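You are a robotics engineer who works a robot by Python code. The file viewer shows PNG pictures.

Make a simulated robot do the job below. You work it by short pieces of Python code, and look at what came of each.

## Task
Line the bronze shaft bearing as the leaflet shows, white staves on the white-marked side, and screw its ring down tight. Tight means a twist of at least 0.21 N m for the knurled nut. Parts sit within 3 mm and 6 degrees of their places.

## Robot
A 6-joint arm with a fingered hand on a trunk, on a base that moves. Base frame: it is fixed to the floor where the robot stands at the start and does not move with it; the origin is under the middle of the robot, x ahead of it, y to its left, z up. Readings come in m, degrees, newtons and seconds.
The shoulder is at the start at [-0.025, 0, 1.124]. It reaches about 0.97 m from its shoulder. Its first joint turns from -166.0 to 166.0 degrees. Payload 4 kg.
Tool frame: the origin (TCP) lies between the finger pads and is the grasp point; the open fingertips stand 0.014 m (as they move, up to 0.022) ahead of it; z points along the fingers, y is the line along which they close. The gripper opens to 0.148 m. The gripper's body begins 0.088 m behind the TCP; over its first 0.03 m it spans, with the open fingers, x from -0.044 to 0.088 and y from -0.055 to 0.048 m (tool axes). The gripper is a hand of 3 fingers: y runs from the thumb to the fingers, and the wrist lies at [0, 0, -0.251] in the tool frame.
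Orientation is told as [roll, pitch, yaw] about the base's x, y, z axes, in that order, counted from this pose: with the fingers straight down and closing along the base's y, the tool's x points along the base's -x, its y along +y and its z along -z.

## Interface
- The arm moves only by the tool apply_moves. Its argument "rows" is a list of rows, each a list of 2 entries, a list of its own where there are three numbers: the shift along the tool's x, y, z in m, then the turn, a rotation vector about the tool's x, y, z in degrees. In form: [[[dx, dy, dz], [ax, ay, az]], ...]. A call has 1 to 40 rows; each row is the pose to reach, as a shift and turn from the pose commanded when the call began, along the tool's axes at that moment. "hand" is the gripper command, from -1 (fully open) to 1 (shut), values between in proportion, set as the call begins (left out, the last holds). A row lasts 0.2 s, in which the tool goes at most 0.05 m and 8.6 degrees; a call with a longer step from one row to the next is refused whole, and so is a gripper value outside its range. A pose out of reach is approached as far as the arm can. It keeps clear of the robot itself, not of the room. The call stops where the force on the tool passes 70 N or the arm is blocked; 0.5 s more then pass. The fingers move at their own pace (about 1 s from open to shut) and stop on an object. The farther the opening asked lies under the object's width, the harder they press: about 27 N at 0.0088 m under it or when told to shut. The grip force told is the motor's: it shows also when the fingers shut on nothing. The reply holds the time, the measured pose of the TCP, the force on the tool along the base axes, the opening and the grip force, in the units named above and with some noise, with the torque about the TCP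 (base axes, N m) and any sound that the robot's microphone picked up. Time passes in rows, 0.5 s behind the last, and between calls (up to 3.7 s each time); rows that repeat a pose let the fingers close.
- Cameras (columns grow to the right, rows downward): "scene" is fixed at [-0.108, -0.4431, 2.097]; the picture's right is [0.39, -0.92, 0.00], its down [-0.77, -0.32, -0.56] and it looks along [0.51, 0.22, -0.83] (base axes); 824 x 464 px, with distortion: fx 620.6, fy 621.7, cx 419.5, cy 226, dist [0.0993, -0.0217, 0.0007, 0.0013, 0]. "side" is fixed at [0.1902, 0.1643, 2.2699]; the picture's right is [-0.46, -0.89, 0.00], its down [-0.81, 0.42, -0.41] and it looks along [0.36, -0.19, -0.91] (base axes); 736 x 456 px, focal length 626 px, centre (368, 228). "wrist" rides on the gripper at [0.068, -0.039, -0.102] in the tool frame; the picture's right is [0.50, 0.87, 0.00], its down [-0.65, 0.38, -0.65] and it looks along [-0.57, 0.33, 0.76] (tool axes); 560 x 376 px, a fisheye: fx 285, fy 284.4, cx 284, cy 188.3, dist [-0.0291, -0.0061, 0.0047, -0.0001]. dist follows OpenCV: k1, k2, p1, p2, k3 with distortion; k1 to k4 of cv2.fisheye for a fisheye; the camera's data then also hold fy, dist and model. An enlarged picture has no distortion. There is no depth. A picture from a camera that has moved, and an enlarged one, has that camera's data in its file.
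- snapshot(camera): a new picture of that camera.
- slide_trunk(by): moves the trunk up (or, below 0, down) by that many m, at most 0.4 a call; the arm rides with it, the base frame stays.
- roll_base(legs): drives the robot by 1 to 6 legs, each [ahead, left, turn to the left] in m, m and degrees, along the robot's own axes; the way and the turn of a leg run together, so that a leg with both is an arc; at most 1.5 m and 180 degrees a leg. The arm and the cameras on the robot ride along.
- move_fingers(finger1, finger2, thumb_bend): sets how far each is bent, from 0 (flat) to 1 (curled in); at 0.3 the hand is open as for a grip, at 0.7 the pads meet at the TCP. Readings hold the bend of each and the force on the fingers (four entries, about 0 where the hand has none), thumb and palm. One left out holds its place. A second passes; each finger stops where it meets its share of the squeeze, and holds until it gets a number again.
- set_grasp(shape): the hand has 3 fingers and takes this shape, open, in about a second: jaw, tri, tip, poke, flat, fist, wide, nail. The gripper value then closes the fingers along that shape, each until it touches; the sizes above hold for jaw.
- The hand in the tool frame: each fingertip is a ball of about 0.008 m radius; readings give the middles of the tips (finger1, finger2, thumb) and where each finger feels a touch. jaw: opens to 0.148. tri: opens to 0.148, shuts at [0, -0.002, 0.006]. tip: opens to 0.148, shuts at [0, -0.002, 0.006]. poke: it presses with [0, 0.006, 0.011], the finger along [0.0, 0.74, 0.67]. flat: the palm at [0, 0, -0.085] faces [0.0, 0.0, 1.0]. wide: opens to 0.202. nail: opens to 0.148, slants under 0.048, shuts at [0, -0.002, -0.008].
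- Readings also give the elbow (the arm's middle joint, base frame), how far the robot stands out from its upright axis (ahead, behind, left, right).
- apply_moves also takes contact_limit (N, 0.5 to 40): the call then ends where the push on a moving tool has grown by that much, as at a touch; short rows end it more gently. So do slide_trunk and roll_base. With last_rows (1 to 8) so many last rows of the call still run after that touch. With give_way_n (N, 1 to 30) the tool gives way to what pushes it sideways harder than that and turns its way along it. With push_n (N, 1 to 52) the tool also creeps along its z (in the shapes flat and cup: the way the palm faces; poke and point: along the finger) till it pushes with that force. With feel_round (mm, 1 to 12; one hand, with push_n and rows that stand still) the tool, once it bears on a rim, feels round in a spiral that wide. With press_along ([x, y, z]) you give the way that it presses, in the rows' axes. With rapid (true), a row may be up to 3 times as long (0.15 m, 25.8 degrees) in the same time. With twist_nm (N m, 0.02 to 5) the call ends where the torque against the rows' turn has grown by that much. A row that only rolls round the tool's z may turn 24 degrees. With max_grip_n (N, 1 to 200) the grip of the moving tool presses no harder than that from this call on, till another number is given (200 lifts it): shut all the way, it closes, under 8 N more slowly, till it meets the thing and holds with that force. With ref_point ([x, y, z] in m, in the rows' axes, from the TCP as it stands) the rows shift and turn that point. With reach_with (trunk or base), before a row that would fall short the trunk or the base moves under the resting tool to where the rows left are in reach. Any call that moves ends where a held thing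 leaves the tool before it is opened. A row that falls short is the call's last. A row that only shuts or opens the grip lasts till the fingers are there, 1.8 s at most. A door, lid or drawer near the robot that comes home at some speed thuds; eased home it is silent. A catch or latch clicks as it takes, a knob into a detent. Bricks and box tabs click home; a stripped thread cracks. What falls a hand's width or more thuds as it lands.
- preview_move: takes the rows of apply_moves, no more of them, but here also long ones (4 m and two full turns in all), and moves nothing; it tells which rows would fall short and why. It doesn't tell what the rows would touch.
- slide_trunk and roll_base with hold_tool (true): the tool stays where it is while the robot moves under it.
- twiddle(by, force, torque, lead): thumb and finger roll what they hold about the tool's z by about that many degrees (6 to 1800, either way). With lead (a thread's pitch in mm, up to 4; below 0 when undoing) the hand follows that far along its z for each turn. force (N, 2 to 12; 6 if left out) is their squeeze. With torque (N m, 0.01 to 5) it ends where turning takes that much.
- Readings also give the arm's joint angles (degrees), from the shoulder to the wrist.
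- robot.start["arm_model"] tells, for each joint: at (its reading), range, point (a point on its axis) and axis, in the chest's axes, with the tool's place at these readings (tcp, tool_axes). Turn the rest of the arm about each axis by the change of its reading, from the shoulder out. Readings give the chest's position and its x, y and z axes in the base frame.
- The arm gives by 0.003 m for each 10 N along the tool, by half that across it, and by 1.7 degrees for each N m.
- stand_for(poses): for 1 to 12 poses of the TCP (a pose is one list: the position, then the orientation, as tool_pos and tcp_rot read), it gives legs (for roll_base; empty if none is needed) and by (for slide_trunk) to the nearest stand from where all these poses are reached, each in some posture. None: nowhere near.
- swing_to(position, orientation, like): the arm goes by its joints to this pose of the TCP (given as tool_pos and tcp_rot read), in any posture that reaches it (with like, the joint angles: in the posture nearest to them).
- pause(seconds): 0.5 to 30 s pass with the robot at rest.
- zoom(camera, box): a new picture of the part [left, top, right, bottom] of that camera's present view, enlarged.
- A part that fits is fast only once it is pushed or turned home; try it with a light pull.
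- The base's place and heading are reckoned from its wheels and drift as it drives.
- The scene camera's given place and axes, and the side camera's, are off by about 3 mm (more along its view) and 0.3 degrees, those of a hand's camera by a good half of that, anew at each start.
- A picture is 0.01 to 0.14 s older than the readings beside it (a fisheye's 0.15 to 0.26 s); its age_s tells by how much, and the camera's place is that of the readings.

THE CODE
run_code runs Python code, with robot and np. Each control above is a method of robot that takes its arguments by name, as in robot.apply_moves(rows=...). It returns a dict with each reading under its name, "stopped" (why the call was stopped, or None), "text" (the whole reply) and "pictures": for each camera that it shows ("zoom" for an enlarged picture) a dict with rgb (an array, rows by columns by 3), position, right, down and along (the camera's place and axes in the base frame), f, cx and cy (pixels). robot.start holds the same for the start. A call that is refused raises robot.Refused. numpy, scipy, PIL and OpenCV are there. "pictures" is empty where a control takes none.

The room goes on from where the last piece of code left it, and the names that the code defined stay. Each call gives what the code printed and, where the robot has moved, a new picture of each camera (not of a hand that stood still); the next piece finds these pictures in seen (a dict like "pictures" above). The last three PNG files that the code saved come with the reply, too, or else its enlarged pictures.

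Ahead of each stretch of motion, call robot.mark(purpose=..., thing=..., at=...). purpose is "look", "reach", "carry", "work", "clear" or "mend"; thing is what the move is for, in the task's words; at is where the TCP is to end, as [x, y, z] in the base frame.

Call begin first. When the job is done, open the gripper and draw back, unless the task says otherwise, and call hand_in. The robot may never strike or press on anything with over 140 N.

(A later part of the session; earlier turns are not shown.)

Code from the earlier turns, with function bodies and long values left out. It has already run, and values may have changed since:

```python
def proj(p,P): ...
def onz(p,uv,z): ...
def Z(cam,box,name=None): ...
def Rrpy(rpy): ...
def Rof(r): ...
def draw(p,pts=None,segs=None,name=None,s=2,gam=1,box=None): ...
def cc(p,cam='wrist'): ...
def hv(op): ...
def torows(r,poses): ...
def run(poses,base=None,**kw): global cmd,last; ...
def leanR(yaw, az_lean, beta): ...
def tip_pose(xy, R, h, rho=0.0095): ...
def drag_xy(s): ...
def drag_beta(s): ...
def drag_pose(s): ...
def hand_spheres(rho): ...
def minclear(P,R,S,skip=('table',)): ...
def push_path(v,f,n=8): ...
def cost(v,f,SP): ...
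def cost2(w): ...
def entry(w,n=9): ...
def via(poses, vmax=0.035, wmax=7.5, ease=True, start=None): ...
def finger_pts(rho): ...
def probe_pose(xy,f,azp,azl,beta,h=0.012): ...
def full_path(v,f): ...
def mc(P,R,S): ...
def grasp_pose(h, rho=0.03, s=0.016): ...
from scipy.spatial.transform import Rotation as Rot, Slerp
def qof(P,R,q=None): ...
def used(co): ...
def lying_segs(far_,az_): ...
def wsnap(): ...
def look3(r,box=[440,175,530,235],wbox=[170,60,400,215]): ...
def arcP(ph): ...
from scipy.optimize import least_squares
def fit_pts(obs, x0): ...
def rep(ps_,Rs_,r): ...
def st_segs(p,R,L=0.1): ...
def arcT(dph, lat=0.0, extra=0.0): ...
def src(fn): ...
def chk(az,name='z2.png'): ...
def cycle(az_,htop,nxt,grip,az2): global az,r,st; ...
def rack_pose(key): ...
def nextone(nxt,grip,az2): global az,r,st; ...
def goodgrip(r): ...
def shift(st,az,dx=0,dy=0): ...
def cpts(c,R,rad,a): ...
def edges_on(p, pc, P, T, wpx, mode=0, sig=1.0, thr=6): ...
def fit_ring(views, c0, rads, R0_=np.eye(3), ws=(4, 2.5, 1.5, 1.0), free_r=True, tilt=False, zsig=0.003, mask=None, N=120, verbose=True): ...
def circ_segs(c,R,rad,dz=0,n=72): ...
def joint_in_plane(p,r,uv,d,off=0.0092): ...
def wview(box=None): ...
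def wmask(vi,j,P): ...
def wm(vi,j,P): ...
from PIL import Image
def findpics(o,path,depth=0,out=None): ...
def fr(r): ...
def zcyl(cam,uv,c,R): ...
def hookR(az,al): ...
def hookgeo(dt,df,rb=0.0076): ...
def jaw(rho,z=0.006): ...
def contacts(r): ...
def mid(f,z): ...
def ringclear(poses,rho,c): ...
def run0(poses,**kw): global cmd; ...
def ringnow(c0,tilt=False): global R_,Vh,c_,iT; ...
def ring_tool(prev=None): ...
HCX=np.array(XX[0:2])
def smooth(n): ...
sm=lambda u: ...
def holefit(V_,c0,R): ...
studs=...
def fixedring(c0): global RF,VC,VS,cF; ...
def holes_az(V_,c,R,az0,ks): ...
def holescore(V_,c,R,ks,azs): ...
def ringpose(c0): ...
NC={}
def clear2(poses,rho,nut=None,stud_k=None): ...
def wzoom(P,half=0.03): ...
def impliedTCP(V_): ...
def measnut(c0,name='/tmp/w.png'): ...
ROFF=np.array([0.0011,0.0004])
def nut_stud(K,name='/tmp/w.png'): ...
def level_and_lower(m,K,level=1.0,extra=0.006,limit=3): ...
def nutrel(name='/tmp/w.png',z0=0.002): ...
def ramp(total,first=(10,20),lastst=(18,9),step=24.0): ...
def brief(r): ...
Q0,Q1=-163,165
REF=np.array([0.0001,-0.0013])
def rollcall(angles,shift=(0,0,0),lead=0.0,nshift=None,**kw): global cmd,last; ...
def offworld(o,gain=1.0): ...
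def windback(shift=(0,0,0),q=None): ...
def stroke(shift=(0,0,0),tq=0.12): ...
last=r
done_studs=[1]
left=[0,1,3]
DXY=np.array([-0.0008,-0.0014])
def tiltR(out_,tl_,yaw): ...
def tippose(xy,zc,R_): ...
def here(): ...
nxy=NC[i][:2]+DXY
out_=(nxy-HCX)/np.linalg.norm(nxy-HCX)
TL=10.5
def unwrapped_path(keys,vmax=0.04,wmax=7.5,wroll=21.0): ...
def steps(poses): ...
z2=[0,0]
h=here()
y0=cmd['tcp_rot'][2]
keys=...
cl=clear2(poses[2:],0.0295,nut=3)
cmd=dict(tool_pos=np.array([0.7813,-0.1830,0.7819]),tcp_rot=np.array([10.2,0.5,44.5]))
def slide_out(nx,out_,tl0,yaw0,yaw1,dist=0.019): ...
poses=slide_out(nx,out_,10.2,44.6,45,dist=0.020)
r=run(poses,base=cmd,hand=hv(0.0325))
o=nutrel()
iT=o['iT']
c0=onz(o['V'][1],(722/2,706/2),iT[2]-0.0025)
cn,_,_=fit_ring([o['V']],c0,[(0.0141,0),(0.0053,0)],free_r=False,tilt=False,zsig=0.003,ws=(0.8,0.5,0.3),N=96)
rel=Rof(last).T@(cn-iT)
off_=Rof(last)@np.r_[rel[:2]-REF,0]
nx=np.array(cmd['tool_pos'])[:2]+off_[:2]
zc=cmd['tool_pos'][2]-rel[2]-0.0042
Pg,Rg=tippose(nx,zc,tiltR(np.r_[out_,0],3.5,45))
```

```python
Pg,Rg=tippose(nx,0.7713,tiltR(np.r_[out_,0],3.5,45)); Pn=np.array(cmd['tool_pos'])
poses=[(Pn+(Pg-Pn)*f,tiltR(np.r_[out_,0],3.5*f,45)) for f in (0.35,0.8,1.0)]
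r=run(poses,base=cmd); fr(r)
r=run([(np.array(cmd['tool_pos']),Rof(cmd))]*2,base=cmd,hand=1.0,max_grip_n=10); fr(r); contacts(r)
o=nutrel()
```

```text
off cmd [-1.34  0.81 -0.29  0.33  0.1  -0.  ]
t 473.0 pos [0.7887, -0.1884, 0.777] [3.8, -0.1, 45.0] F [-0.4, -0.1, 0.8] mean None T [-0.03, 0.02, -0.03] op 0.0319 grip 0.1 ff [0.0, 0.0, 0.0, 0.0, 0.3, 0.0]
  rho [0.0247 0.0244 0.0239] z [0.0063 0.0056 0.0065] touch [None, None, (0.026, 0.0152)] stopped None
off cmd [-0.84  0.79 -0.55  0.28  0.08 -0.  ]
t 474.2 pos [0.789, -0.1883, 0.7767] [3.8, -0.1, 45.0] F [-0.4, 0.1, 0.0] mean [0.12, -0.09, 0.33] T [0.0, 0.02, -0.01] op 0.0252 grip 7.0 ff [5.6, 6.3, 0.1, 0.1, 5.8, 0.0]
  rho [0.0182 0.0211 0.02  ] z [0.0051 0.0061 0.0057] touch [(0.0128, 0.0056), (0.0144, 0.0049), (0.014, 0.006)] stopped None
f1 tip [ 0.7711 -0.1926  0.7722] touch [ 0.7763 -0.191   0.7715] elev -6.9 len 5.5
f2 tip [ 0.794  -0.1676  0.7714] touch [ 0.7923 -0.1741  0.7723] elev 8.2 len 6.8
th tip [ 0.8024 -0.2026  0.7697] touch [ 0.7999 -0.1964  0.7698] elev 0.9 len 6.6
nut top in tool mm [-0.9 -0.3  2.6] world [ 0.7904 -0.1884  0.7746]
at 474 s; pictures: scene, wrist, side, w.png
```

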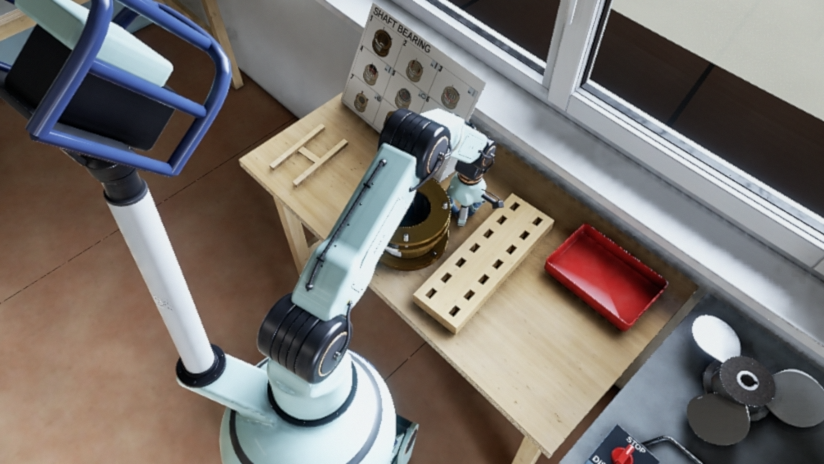

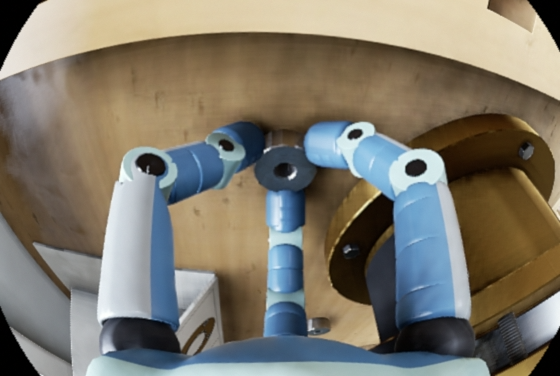

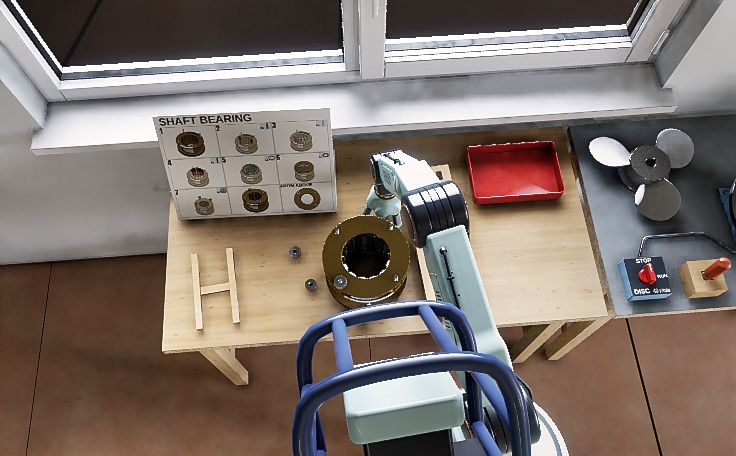

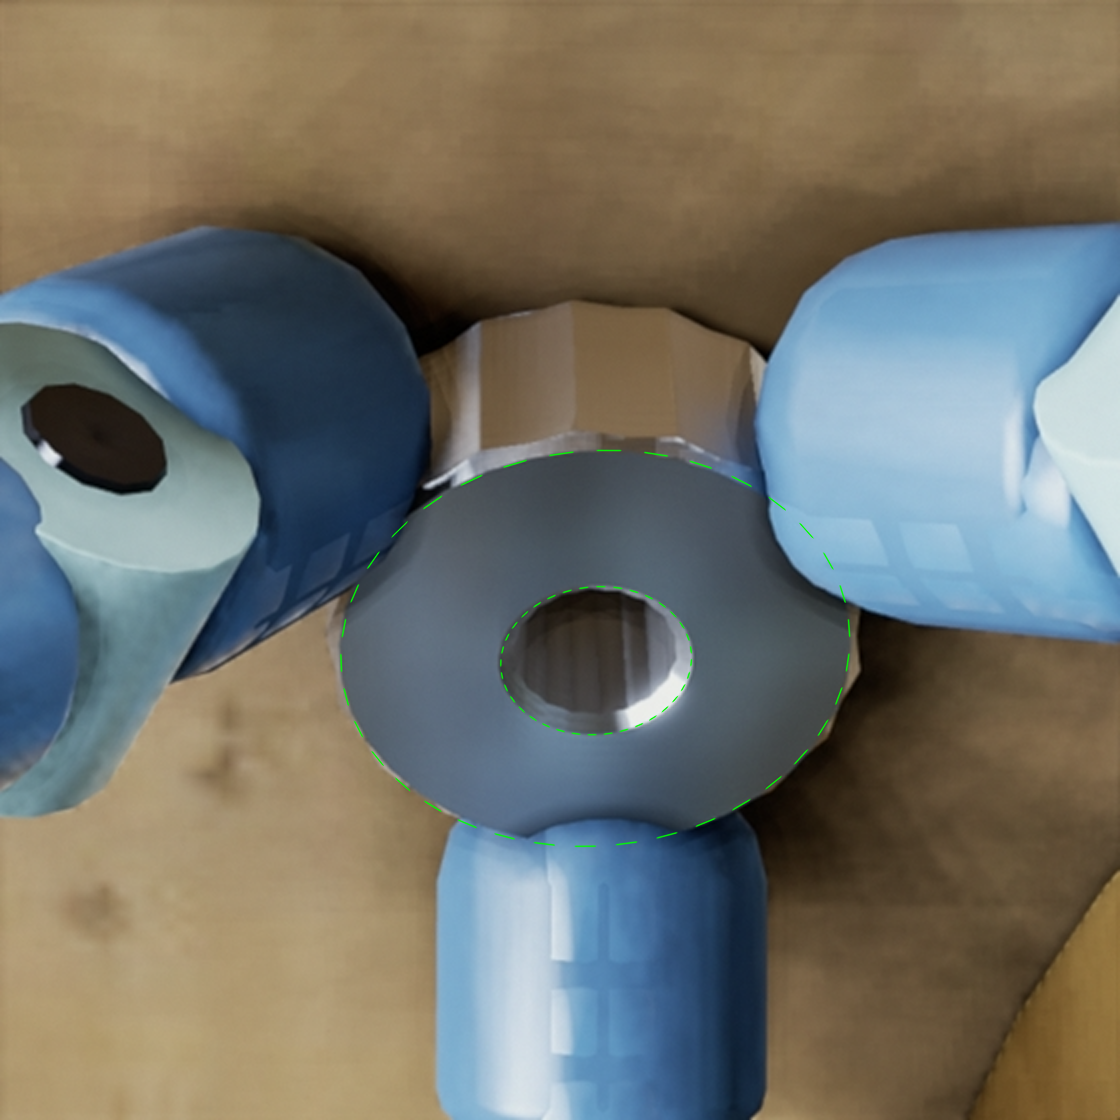

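```python
print(Q0,Q1,REF,ROFF,DXY,left,done_studs,out_,studs,NC)
p=robot.snapshot(camera='wrist')['pictures']['wrist']; Image.fromarray(p['rgb']).save('/tmp/a.png')
p=robot.snapshot(camera='scene')['pictures']['scene']; Image.fromarray(p['rgb']).save('/tmp/b.png')
p=robot.snapshot(camera='side')['pictures']['side']; Image.fromarray(p['rgb']).save('/tmp/c.png')
```

```text
-163 165 [ 0.0001 -0.0013] [0.0011 0.0004] [-0.0008 -0.0014] [0, 1, 3] [1] [ 0.7198 -0.6942] [[ 0.7656 -0.0469]
 [ 0.6466  0.0032]
 [ 0.5965 -0.1158]
 [ 0.7155 -0.1659]] {0: array([0.8145, 0.0564, 0.7745]), 1: array([0.7148, 0.0581, 0.7745]), 2: array([0.6532, 0.1226, 0.7745]), 3: array([ 0.7841, -0.1786,  0.7745])}
at 474 s; pictures: a.png, b.png, c.png
```

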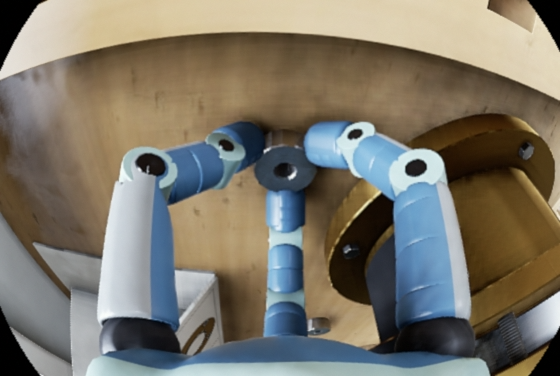

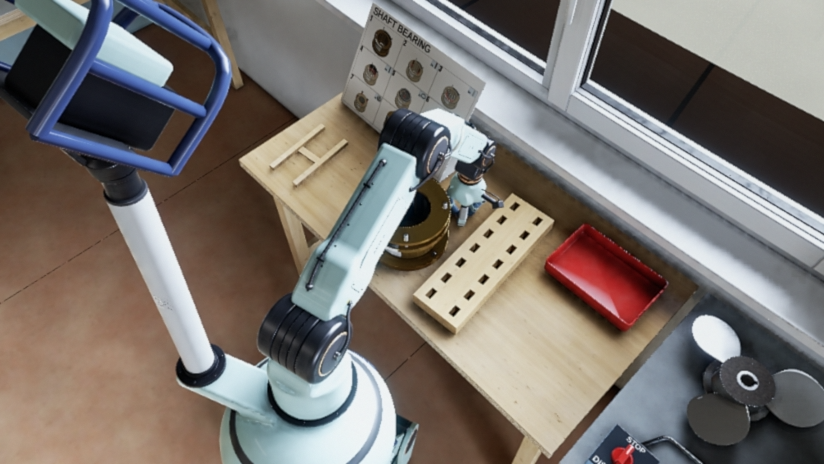

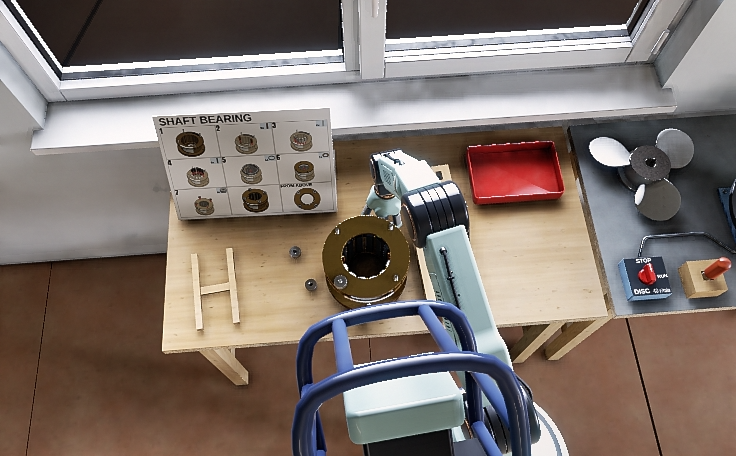

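```python
K=3
h=here(); a0=np.degrees(np.arctan2(out_[1],out_[0]))
def tv(az,d): return np.array([np.cos(np.radians(az)),np.sin(np.radians(az))])*d
S=studs[K]+DXY
keys=[(h,tv(-45,3.6),45),
      (h+np.r_[out_*0.001,0.02],tv(-45,3.6),45),
      (np.r_[h[:2]+out_*0.003,0.86],tv(-45,3.6),45),
      (np.r_[h[:2]-out_*0.008,0.915],tv(-40,3.6),50),
      (np.r_[(h[:2]+S)/2-out_*0.005,0.934],tv(-34,3.3),56),
      (np.r_[S,0.9235],tv(-30,3.0),60)]
poses=unwrapped_path(keys,vmax=0.035,wmax=8.2,wroll=8.2)
print(steps(poses)); print([p[0].round(3).tolist() for p in poses])
print(clear2(poses,0.021,nut=3,stud_k=None))
print(robot.preview_move(rows=torows(cmd,poses))['text'][:400])
```

```text
[(15, 0.0, 0.0), (29, 0.0, 0.0), (35, 0.0, 0.0), (34, 0.1, -1.1), (34, 0.2, -4.2), (33, 0.4, -4.8), (23, 0.3, -2.9), (13, 0.1, -1.3), (7, 0.1, -0.6)]
[[0.79, -0.19, 0.792], [0.791, -0.19, 0.821], [0.792, -0.191, 0.855], [0.79, -0.189, 0.89], [0.783, -0.183, 0.923], [0.755, -0.176, 0.939], [0.732, -0.171, 0.938], [0.721, -0.169, 0.933], [0.715, -0.167, 0.929]]
{'flange': (23.7, 0, 'link'), 'table': (16.0, 0, 'tip'), 'ring': (7.9, 0, 'body'), 'stud3': (15.2, 8, 'tip')}
every row is in reach
fingertips at the last pose, as now bent (base frame): [[0.699, -0.177, 0.925], [0.714, -0.146, 0.924], [0.732, -0.177, 0.922]]
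at 474 s; pictures: scene, wrist, side
```

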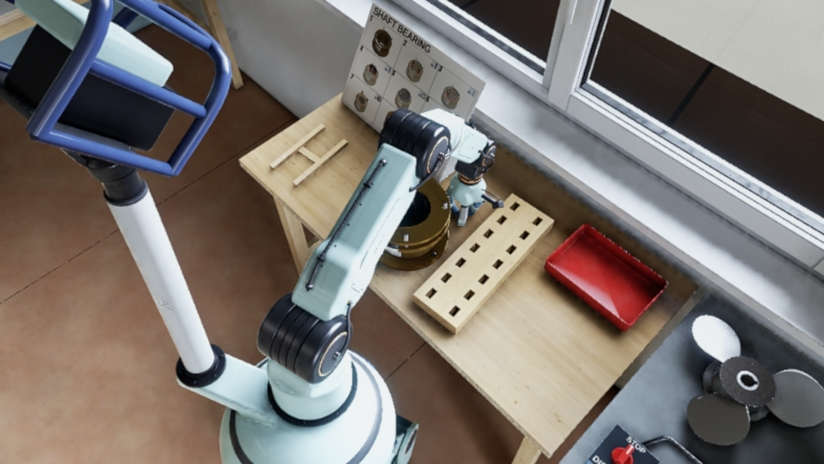

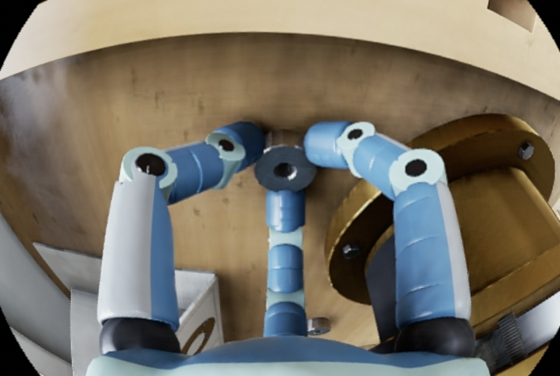

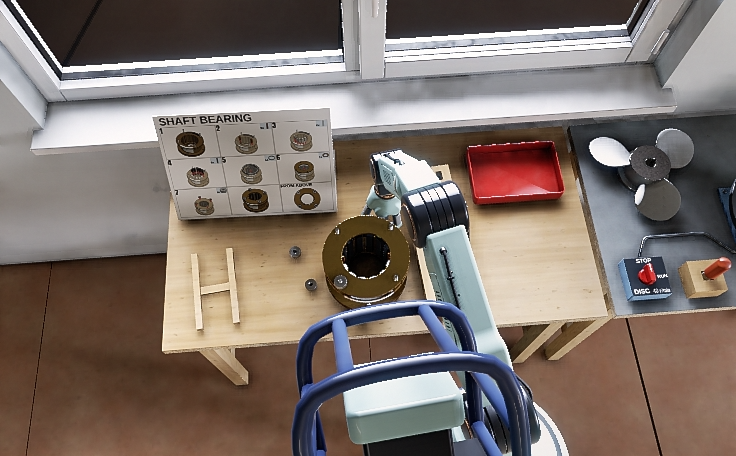

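```python
robot.mark(purpose='carry',thing='knurled nut',at=[float(S[0]),float(S[1]),0.908])
poses=[(poses[0][0]*0.35+np.array(cmd['tool_pos'])*0.65,poses[0][1])]+poses+[poses[-1]]
r=run(poses,base=cmd); fr(r); left=[0,1]
m=nut_stud(K)
```

```text
off cmd [ 0.07 -0.6  -0.49  0.37  0.25 -0.2 ]
t 476.6 pos [0.715, -0.1681, 0.929] [3.4, -0.2, 59.8] F [0.0, -0.2, -0.8] mean None T [0.03, 0.01, 0.02] op 0.0241 grip 10.5 ff [7.8, 9.7, 0.0, 0.0, 8.6, 0.1]
  rho [0.0182 0.0211 0.0199] z [0.0051 0.0061 0.0064] touch [(0.0143, 0.0042), (0.0156, 0.0048), (0.0138, 0.0056)] stopped None
ring [ 0.716  -0.1684  0.9293] tilt [-2.22  1.54] radii [0.0141 0.0053] [(71, 0.09), (93, 0.03)]
ring [ 0.6798 -0.0804  0.8846] tilt [-0. -0.] radii [0.104  0.0584] [(98, 0.55), (95, 0.59)]
ring [ 0.7148 -0.1634  0.8846] tilt [ 0. -0.] radii [0.0053] [(21, 0.11)]
nut top-iT [ 0.4 -1.1 -0.1] axis [0.027 0.039 0.999] | nut bottom over stud top 10.7
stud - nut bottom: by ring [-2.5  3.6] by hole [-1.9  5.2]
at 477 s; pictures: scene, wrist, side, w.png
```

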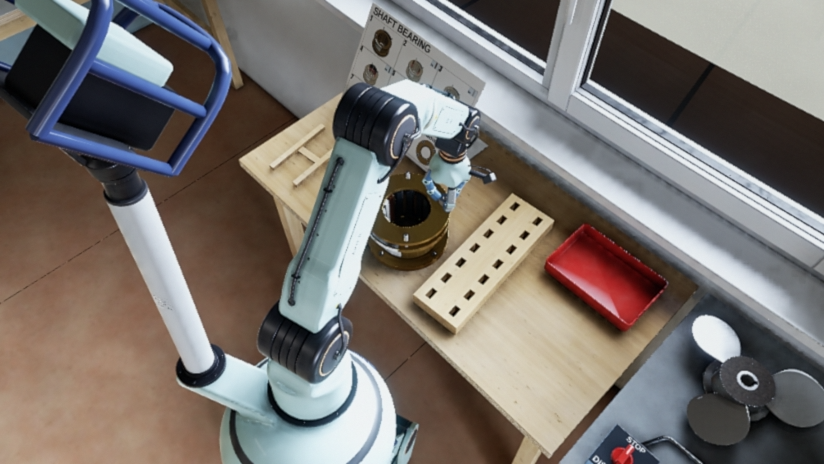

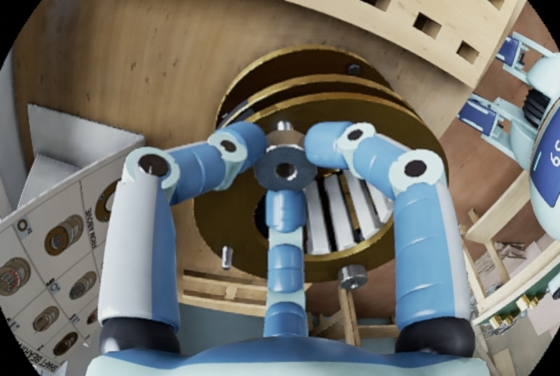

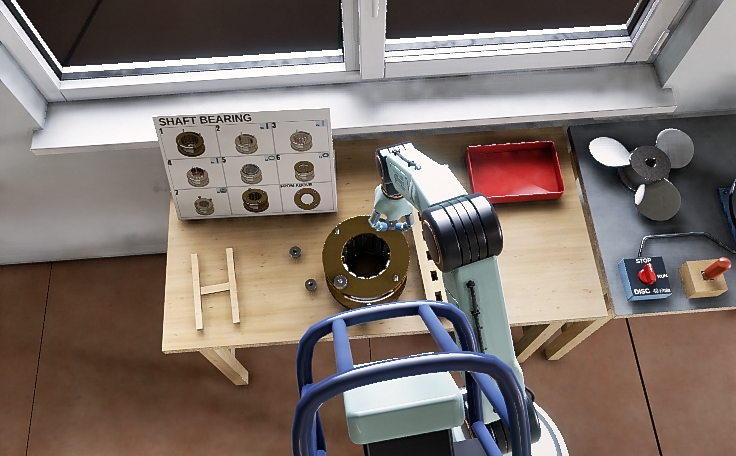

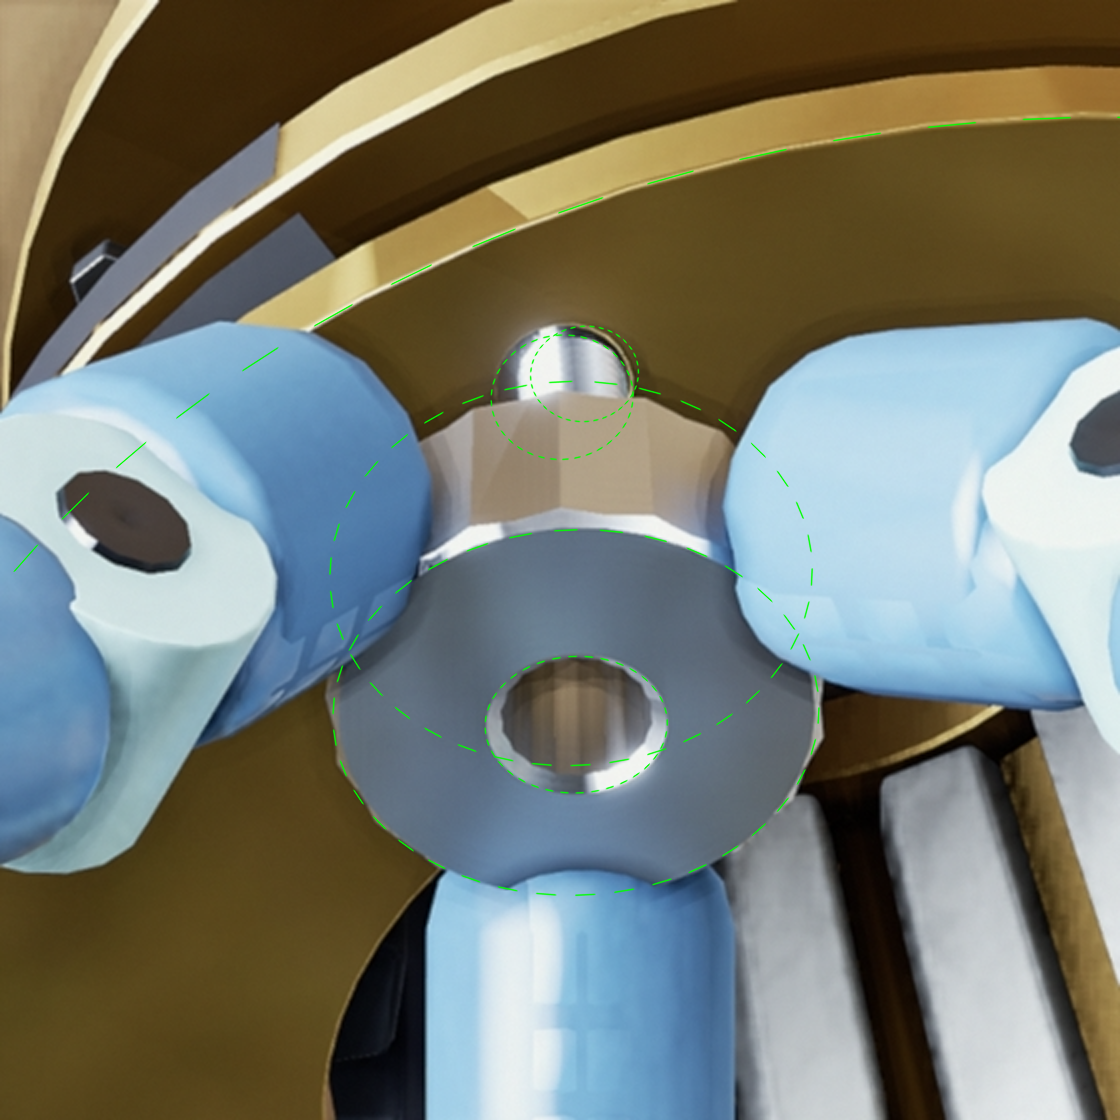

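```python
r=robot.pause(seconds=0.5); last=r; fr(r); print(cmd)
m=nut_stud(K)
print(m['iT'],m['cn'],m['cr'],m['s_ring'],m['s_hole'])
```

```text
t 477.1 pos [0.7151, -0.168, 0.9289] [3.4, -0.2, 59.7] F [0.7, -0.3, -0.3] mean [-0.04, -0.1, -0.2] T [0.04, 0.0, 0.02] op 0.0241 grip 10.4 ff [7.8, 9.7, 0.1, 0.1, 8.6, 0.0]
  rho [0.0182 0.0211 0.0199] z [0.0051 0.0061 0.0064] touch [(0.0139, 0.0047), (0.0156, 0.0052), (0.0138, 0.0062)] stopped None
{'tool_pos': array([ 0.7149, -0.1676,  0.9294]), 'tcp_rot': array([ 3.06  , -0.0301, 59.9701])}
ring [ 0.7161 -0.1684  0.9292] tilt [-2.11  1.71] radii [0.0141 0.0053] [(70, 0.07), (92, 0.03)]
ring [ 0.6826 -0.0807  0.8853] tilt [-0. -0.] radii [0.104  0.0584] [(95, 0.44), (99, 0.44)]
ring [ 0.7174 -0.1635  0.8853] tilt [ 0. -0.] radii [0.0053] [(21, 0.1)]
nut top-iT [ 0.2 -1.1 -0.1] axis [0.03  0.037 0.999] | nut bottom over stud top 9.9
stud - nut bottom: by ring [0.2 3.3] by hole [0.6 5. ]
[ 0.7159 -0.1673  0.9293] [ 0.7161 -0.1684  0.9292] [ 0.6826 -0.0807  0.8853] [ 0.716  -0.1656] [ 0.7163 -0.1639]
at 477 s; pictures: scene, wrist, side, w.png
```

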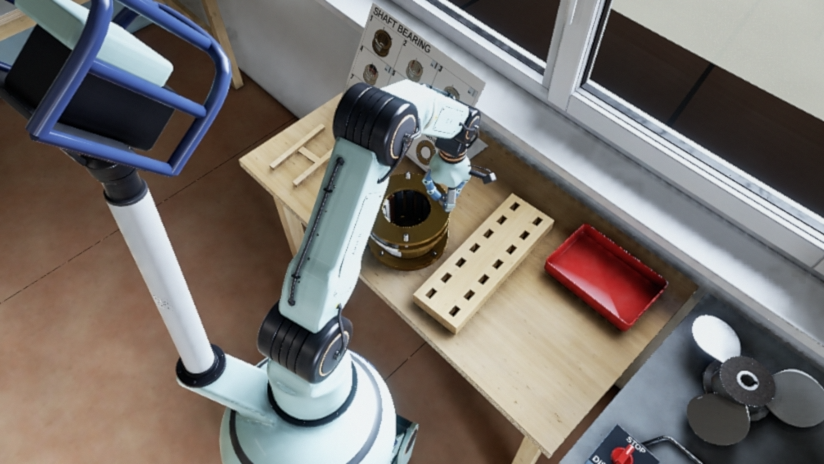

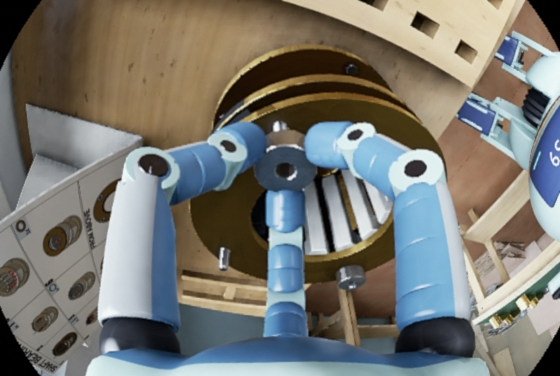

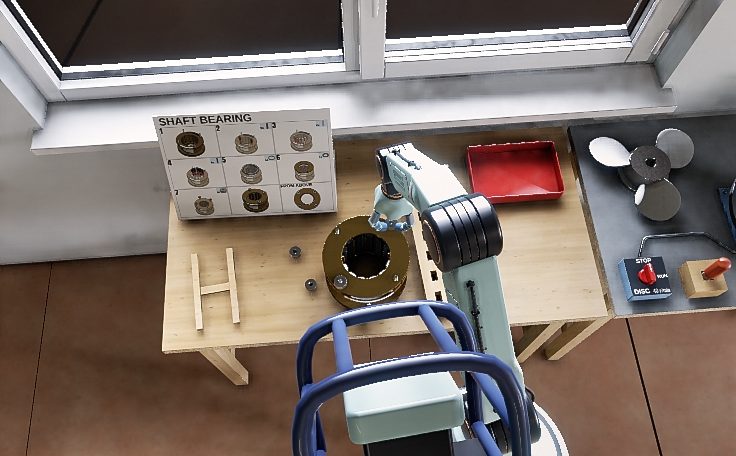

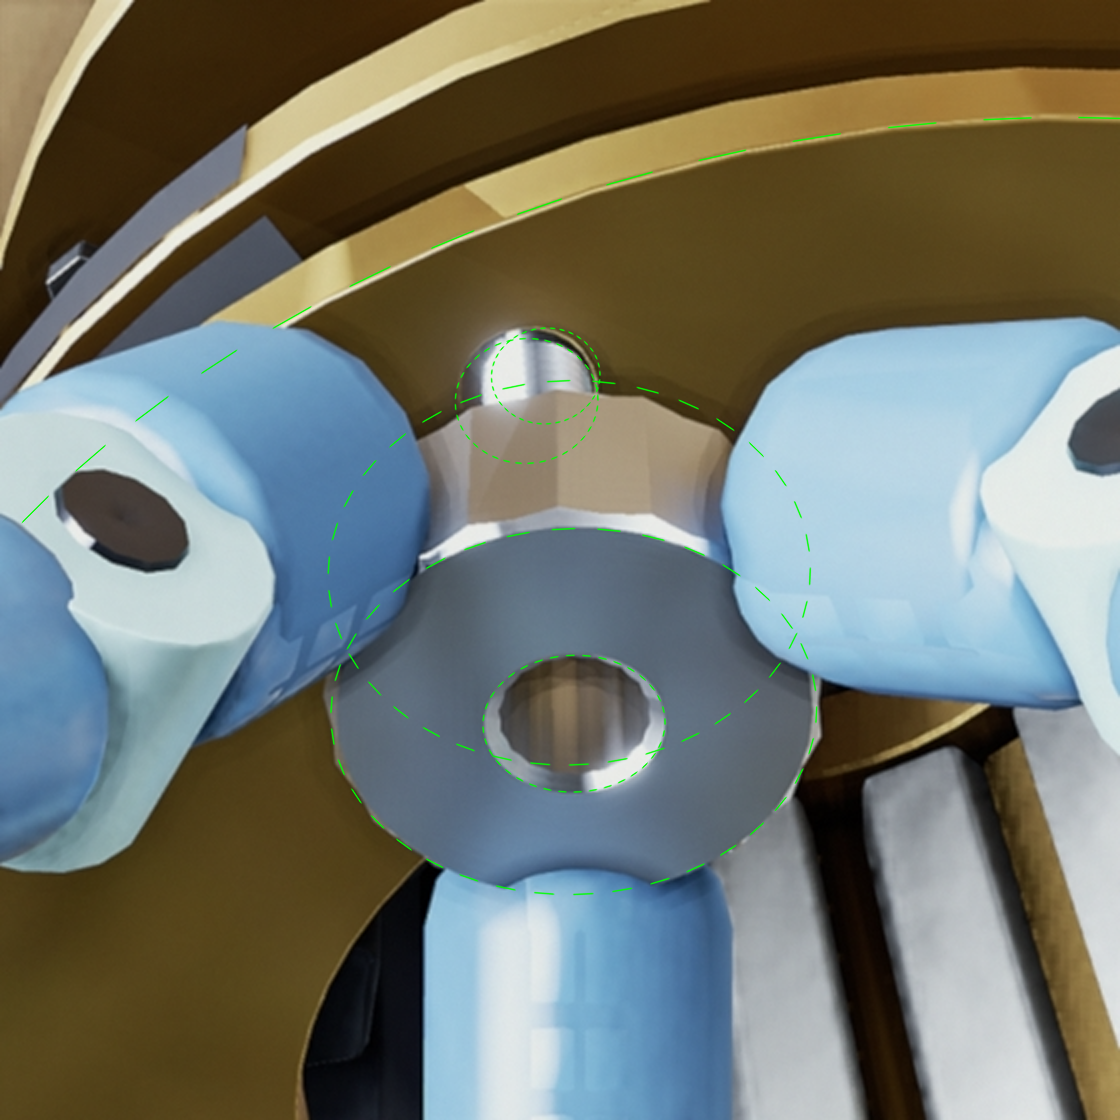

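```python
a=Z('scene',[415,170,475,230],'/tmp/a.png'); b=Z('side',[365,200,420,255],'/tmp/b.png')
```

```text
at 477 s; pictures: a.png, b.png
```

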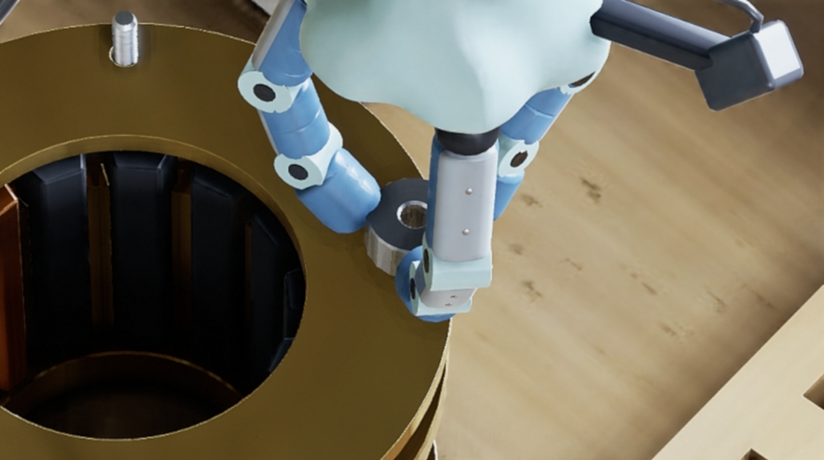

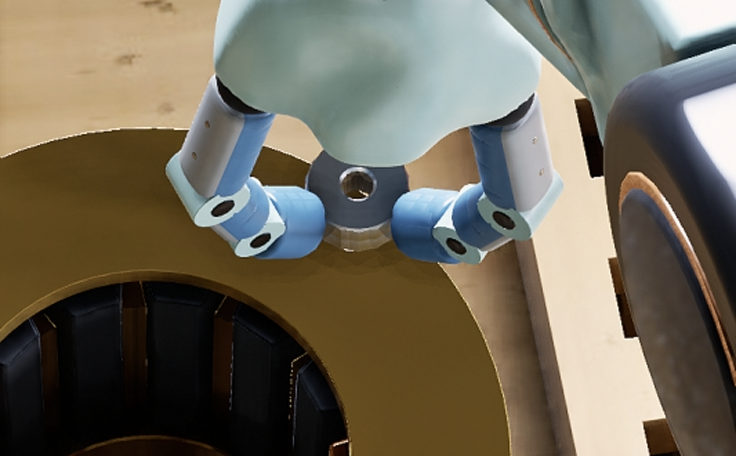

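```python
VCa=(a,cc(a,'scene')); VSb=(b,cc(b,'side'))
def tri2(uvs,cams,x0):
    f=lambda X: np.concatenate([(proj(c,X[None])[0]-u)/c['f']*np.linalg.norm(X-c['position'])*1000 for u,c in zip(uvs,cams)])
    s=least_squares(f,np.array(x0,float),x_scale=0.001); return s.x,s.fun.round(2)
X,res_=tri2([np.array([413.5,214]),np.array([358.5,183])],[VCa[1],VSb[1]],[0.715,-0.166,0.928]); print(X,res_, 'stud-nut',((studs[3]-X[:2])*1000).round(1))
cN,_,_=fit_ring([VCa,VSb],X,[(0.0141,0),(0.0053,0)],free_r=False,tilt=False,zsig=0.003,ws=(1.2,0.8,0.5),N=64); print('stud-nut',((studs[3]-cN[:2])*1000).round(1))
draw(VCa[1],segs=circ_segs(cN,np.eye(3),0.0141)+circ_segs(cN,np.eye(3),0.0053)+circ_segs(np.r_[studs[0],0.9055],np.eye(3),0.004),name='/tmp/a.png')
draw(VSb[1],segs=circ_segs(cN,np.eye(3),0.0141)+circ_segs(cN,np.eye(3),0.0053),name='/tmp/b.png')
```

```text
[ 0.7141 -0.1656  0.926 ] [ 0.18 -0.16 -0.02  0.24] stud-nut [ 1.3 -0.3]
ring [ 0.7148 -0.1656  0.9252] tilt [-0.  0.] radii [0.0141 0.0053] [(29, 0.08), (56, 0.23), (34, 0.08), (59, 0.09)]
stud-nut [ 0.6 -0.3]
at 477 s; pictures: a.png, b.png
```

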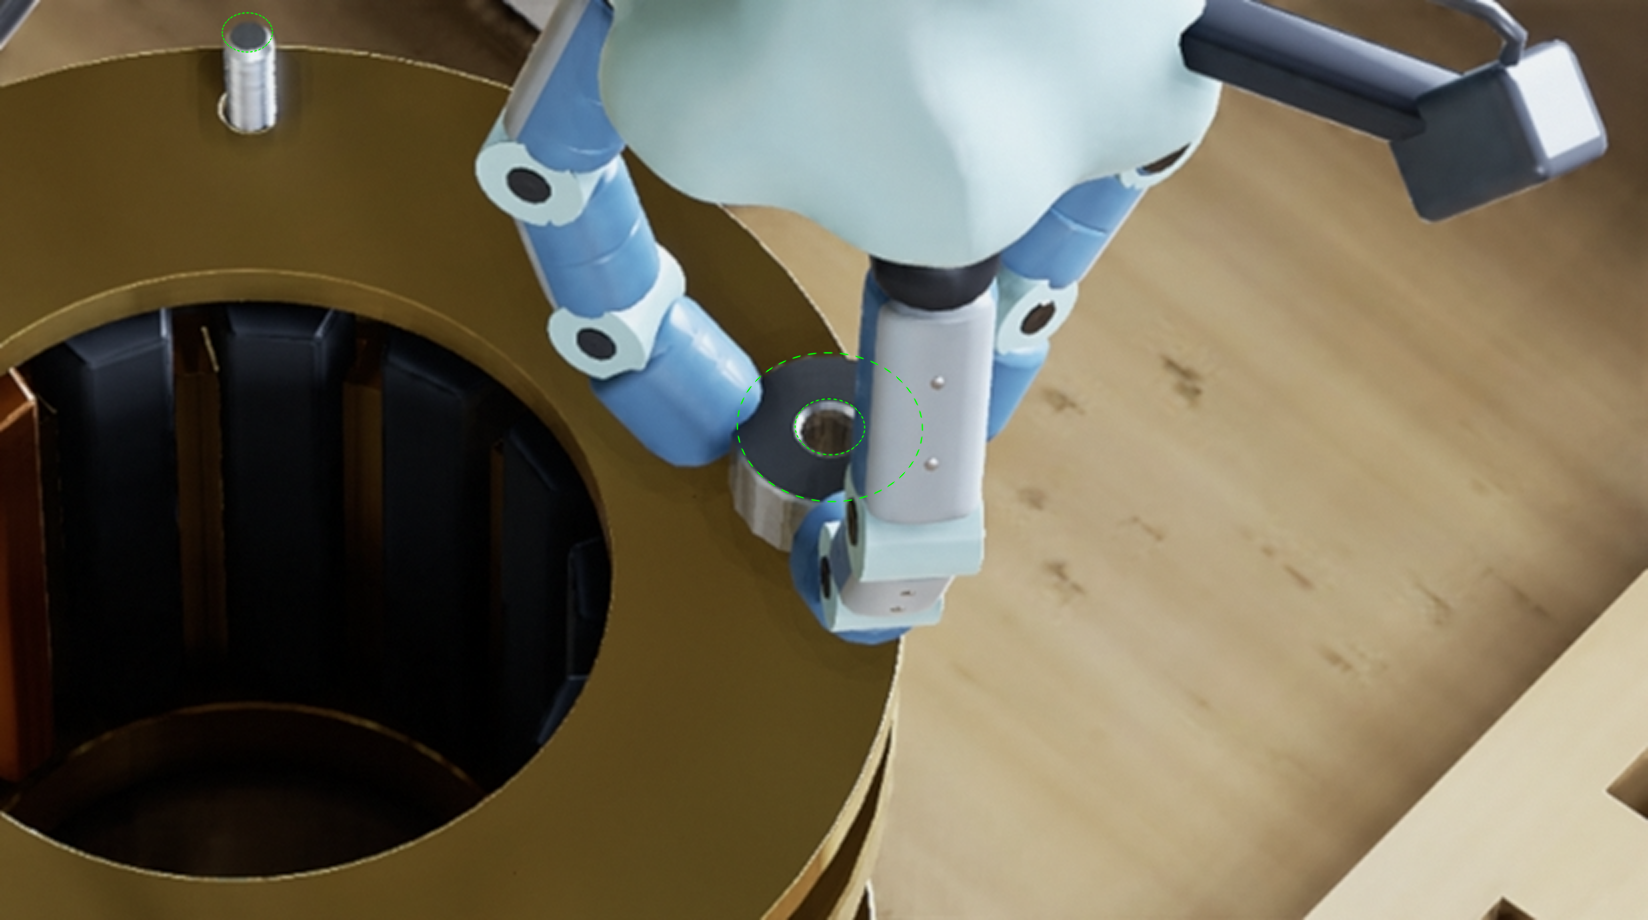

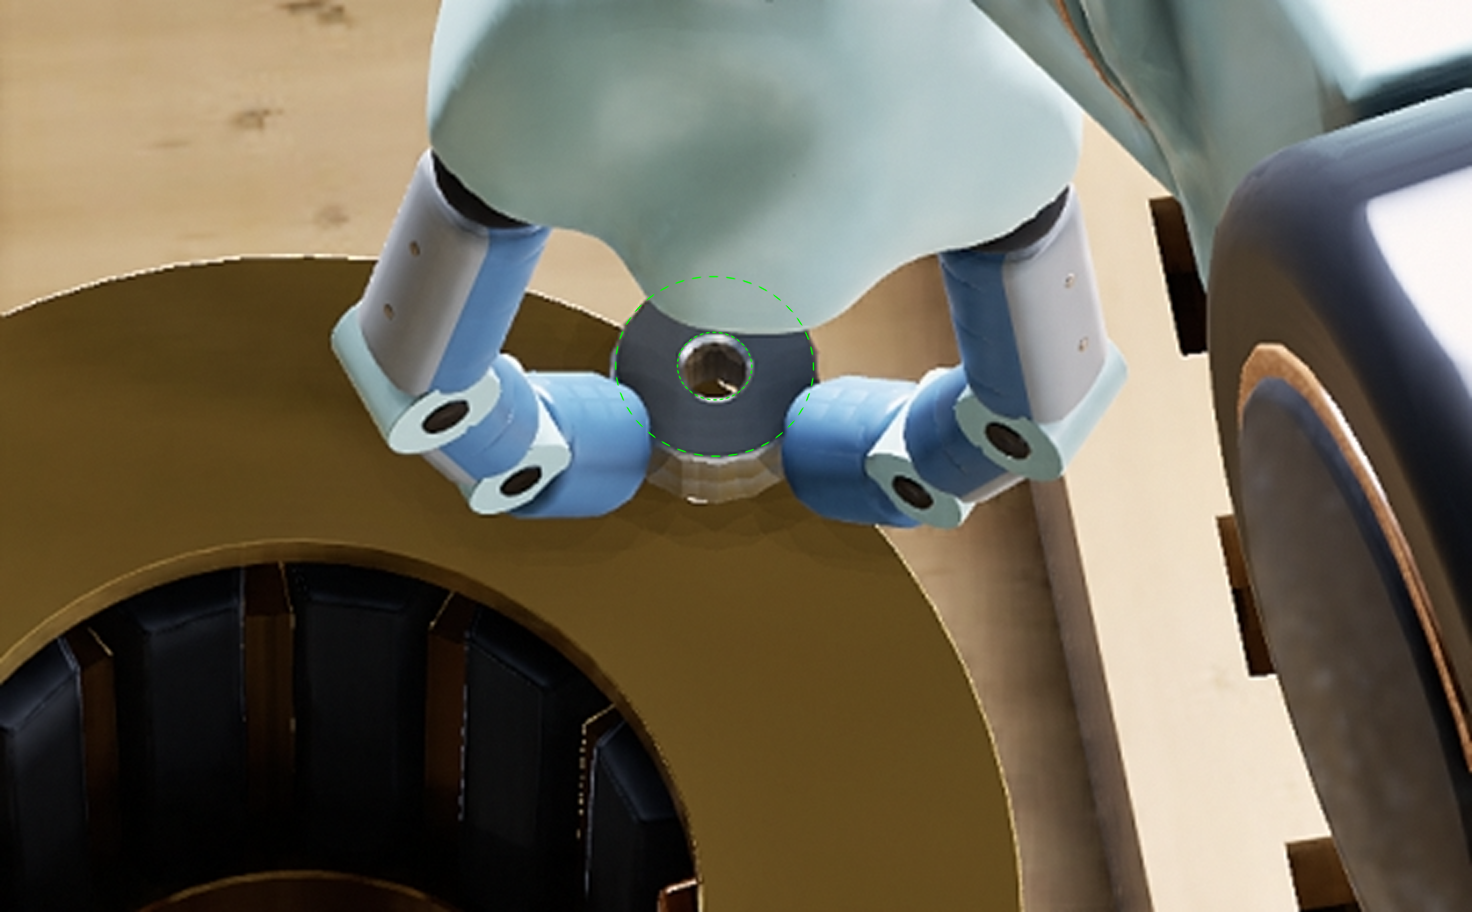

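```python
P1=np.array(cmd['tool_pos'])+[0.0007,0.0002,0]; R1=Rof(cmd)
zs=list(np.arange(0.003,0.0245,0.003))+[0.0255]
poses=[(P1-[0,0,d],R1) for d in zs]
r=run(poses,base=cmd,contact_limit=4); fr(r); print(cmd)
V_=wzoom(np.array(cmd['tool_pos'])+[0,0,-0.008],0.03); Image.fromarray(V_[0]['rgb']).save('/tmp/w.png')
```

```text
STOPPED stopped in row 9: the force on the tool changed by as much as was asked; the commanded pose now lies on the row's line, as far along as the tool got
off cmd [ 0.36 -1.61 -0.    0.32  0.21 -0.27]
t 479.6 pos [0.716, -0.169, 0.9078] [3.4, -0.2, 59.7] F [0.2, -0.3, 2.0] mean None T [0.0, 0.0, 0.0] op 0.0247 grip 10.2 ff [7.7, 10.8, 0.0, 0.1, 9.2, 0.0]
  rho [0.0188 0.0208 0.0189] z [0.0064 0.0055 0.0053] touch [(0.0141, 0.0059), (0.0166, 0.0057), (0.0146, 0.006)] stopped stopped in row 9: the force on the tool changed by as much as was asked; the commanded pose now lies on the row's line, as far along as the tool got
{'tool_pos': array([ 0.7157, -0.1676,  0.9078]), 'tcp_rot': array([ 3.1109, -0.0557, 59.9296])}
at 480 s; pictures: scene, wrist, side, w.png
```

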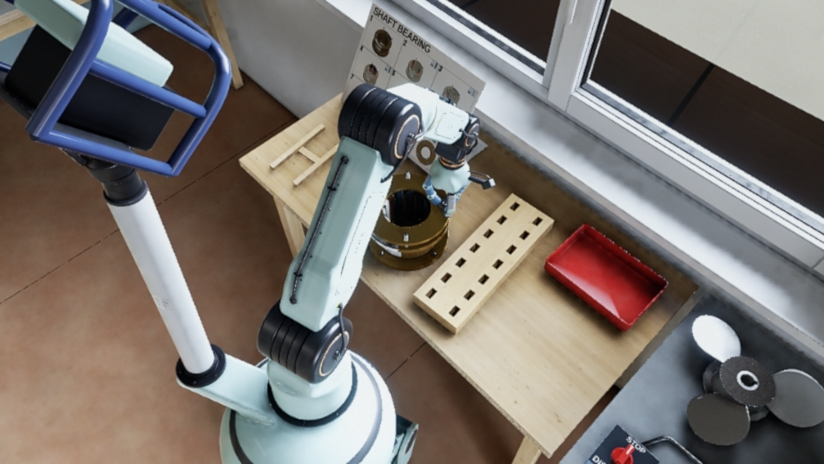

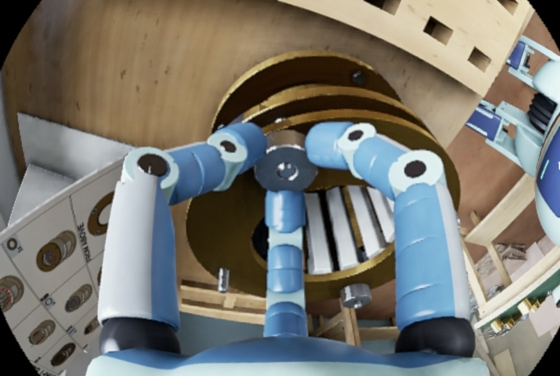

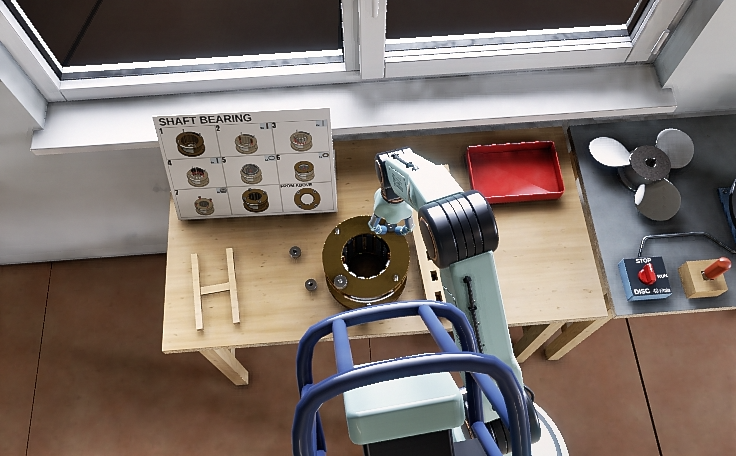

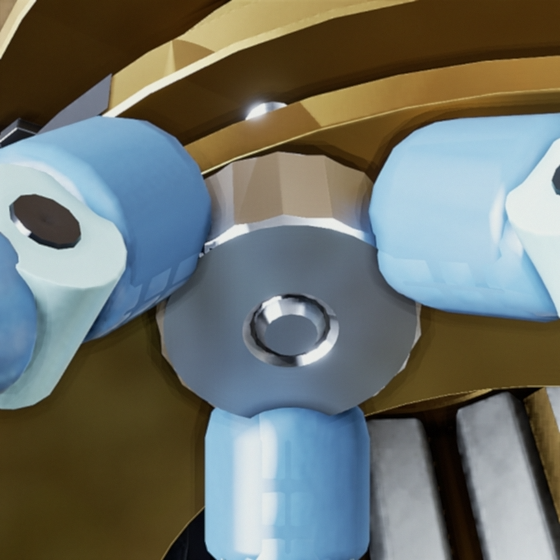

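```python
robot.mark(purpose='work',thing='knurled nut',at=[0.7155,-0.168,0.902])
Pc=np.array(cmd['tool_pos']); Rc=Rof(cmd)
Pt=np.array([0.7155,-0.1680,0.9078]); Rt_=Rrpy([0,0,60])
sl=Slerp([0,1],Rot.from_matrix([Rc,Rt_]))
poses=[(Pc,Rc),((Pc+Pt)/2,sl(0.6).as_matrix()),(Pt,Rt_)]
r=run0(poses,hand=hv(0.036)); fr(r); print(cmd)
o=nutrel(z0=0.003)
print(offworld(o,1.0))
```

```text
off cmd [ 0.6  -1.1  -0.9   0.19  0.12  0.1 ]
t 481.3 pos [0.7161, -0.1691, 0.9069] [0.2, -0.1, 60.1] F [-0.5, -1.1, 0.0] mean None T [0.01, 0.01, -0.01] op 0.0358 grip 0.0 ff [0.0, 0.0, 0.0, 0.0, 0.1, 0.0]
  rho [0.0255 0.0262 0.0256] z [0.0062 0.0063 0.0062] touch [] stopped None
{'tool_pos': array([ 0.7155, -0.168 ,  0.9078]), 'tcp_rot': array([ 0.,  0., 60.])}
nut top in tool mm [ 0.  -0.7  1.6] world [ 0.7161 -0.1684  0.9062]
[-0.0005  0.0003  0.    ]
at 481 s; pictures: scene, wrist, side, w.png
```

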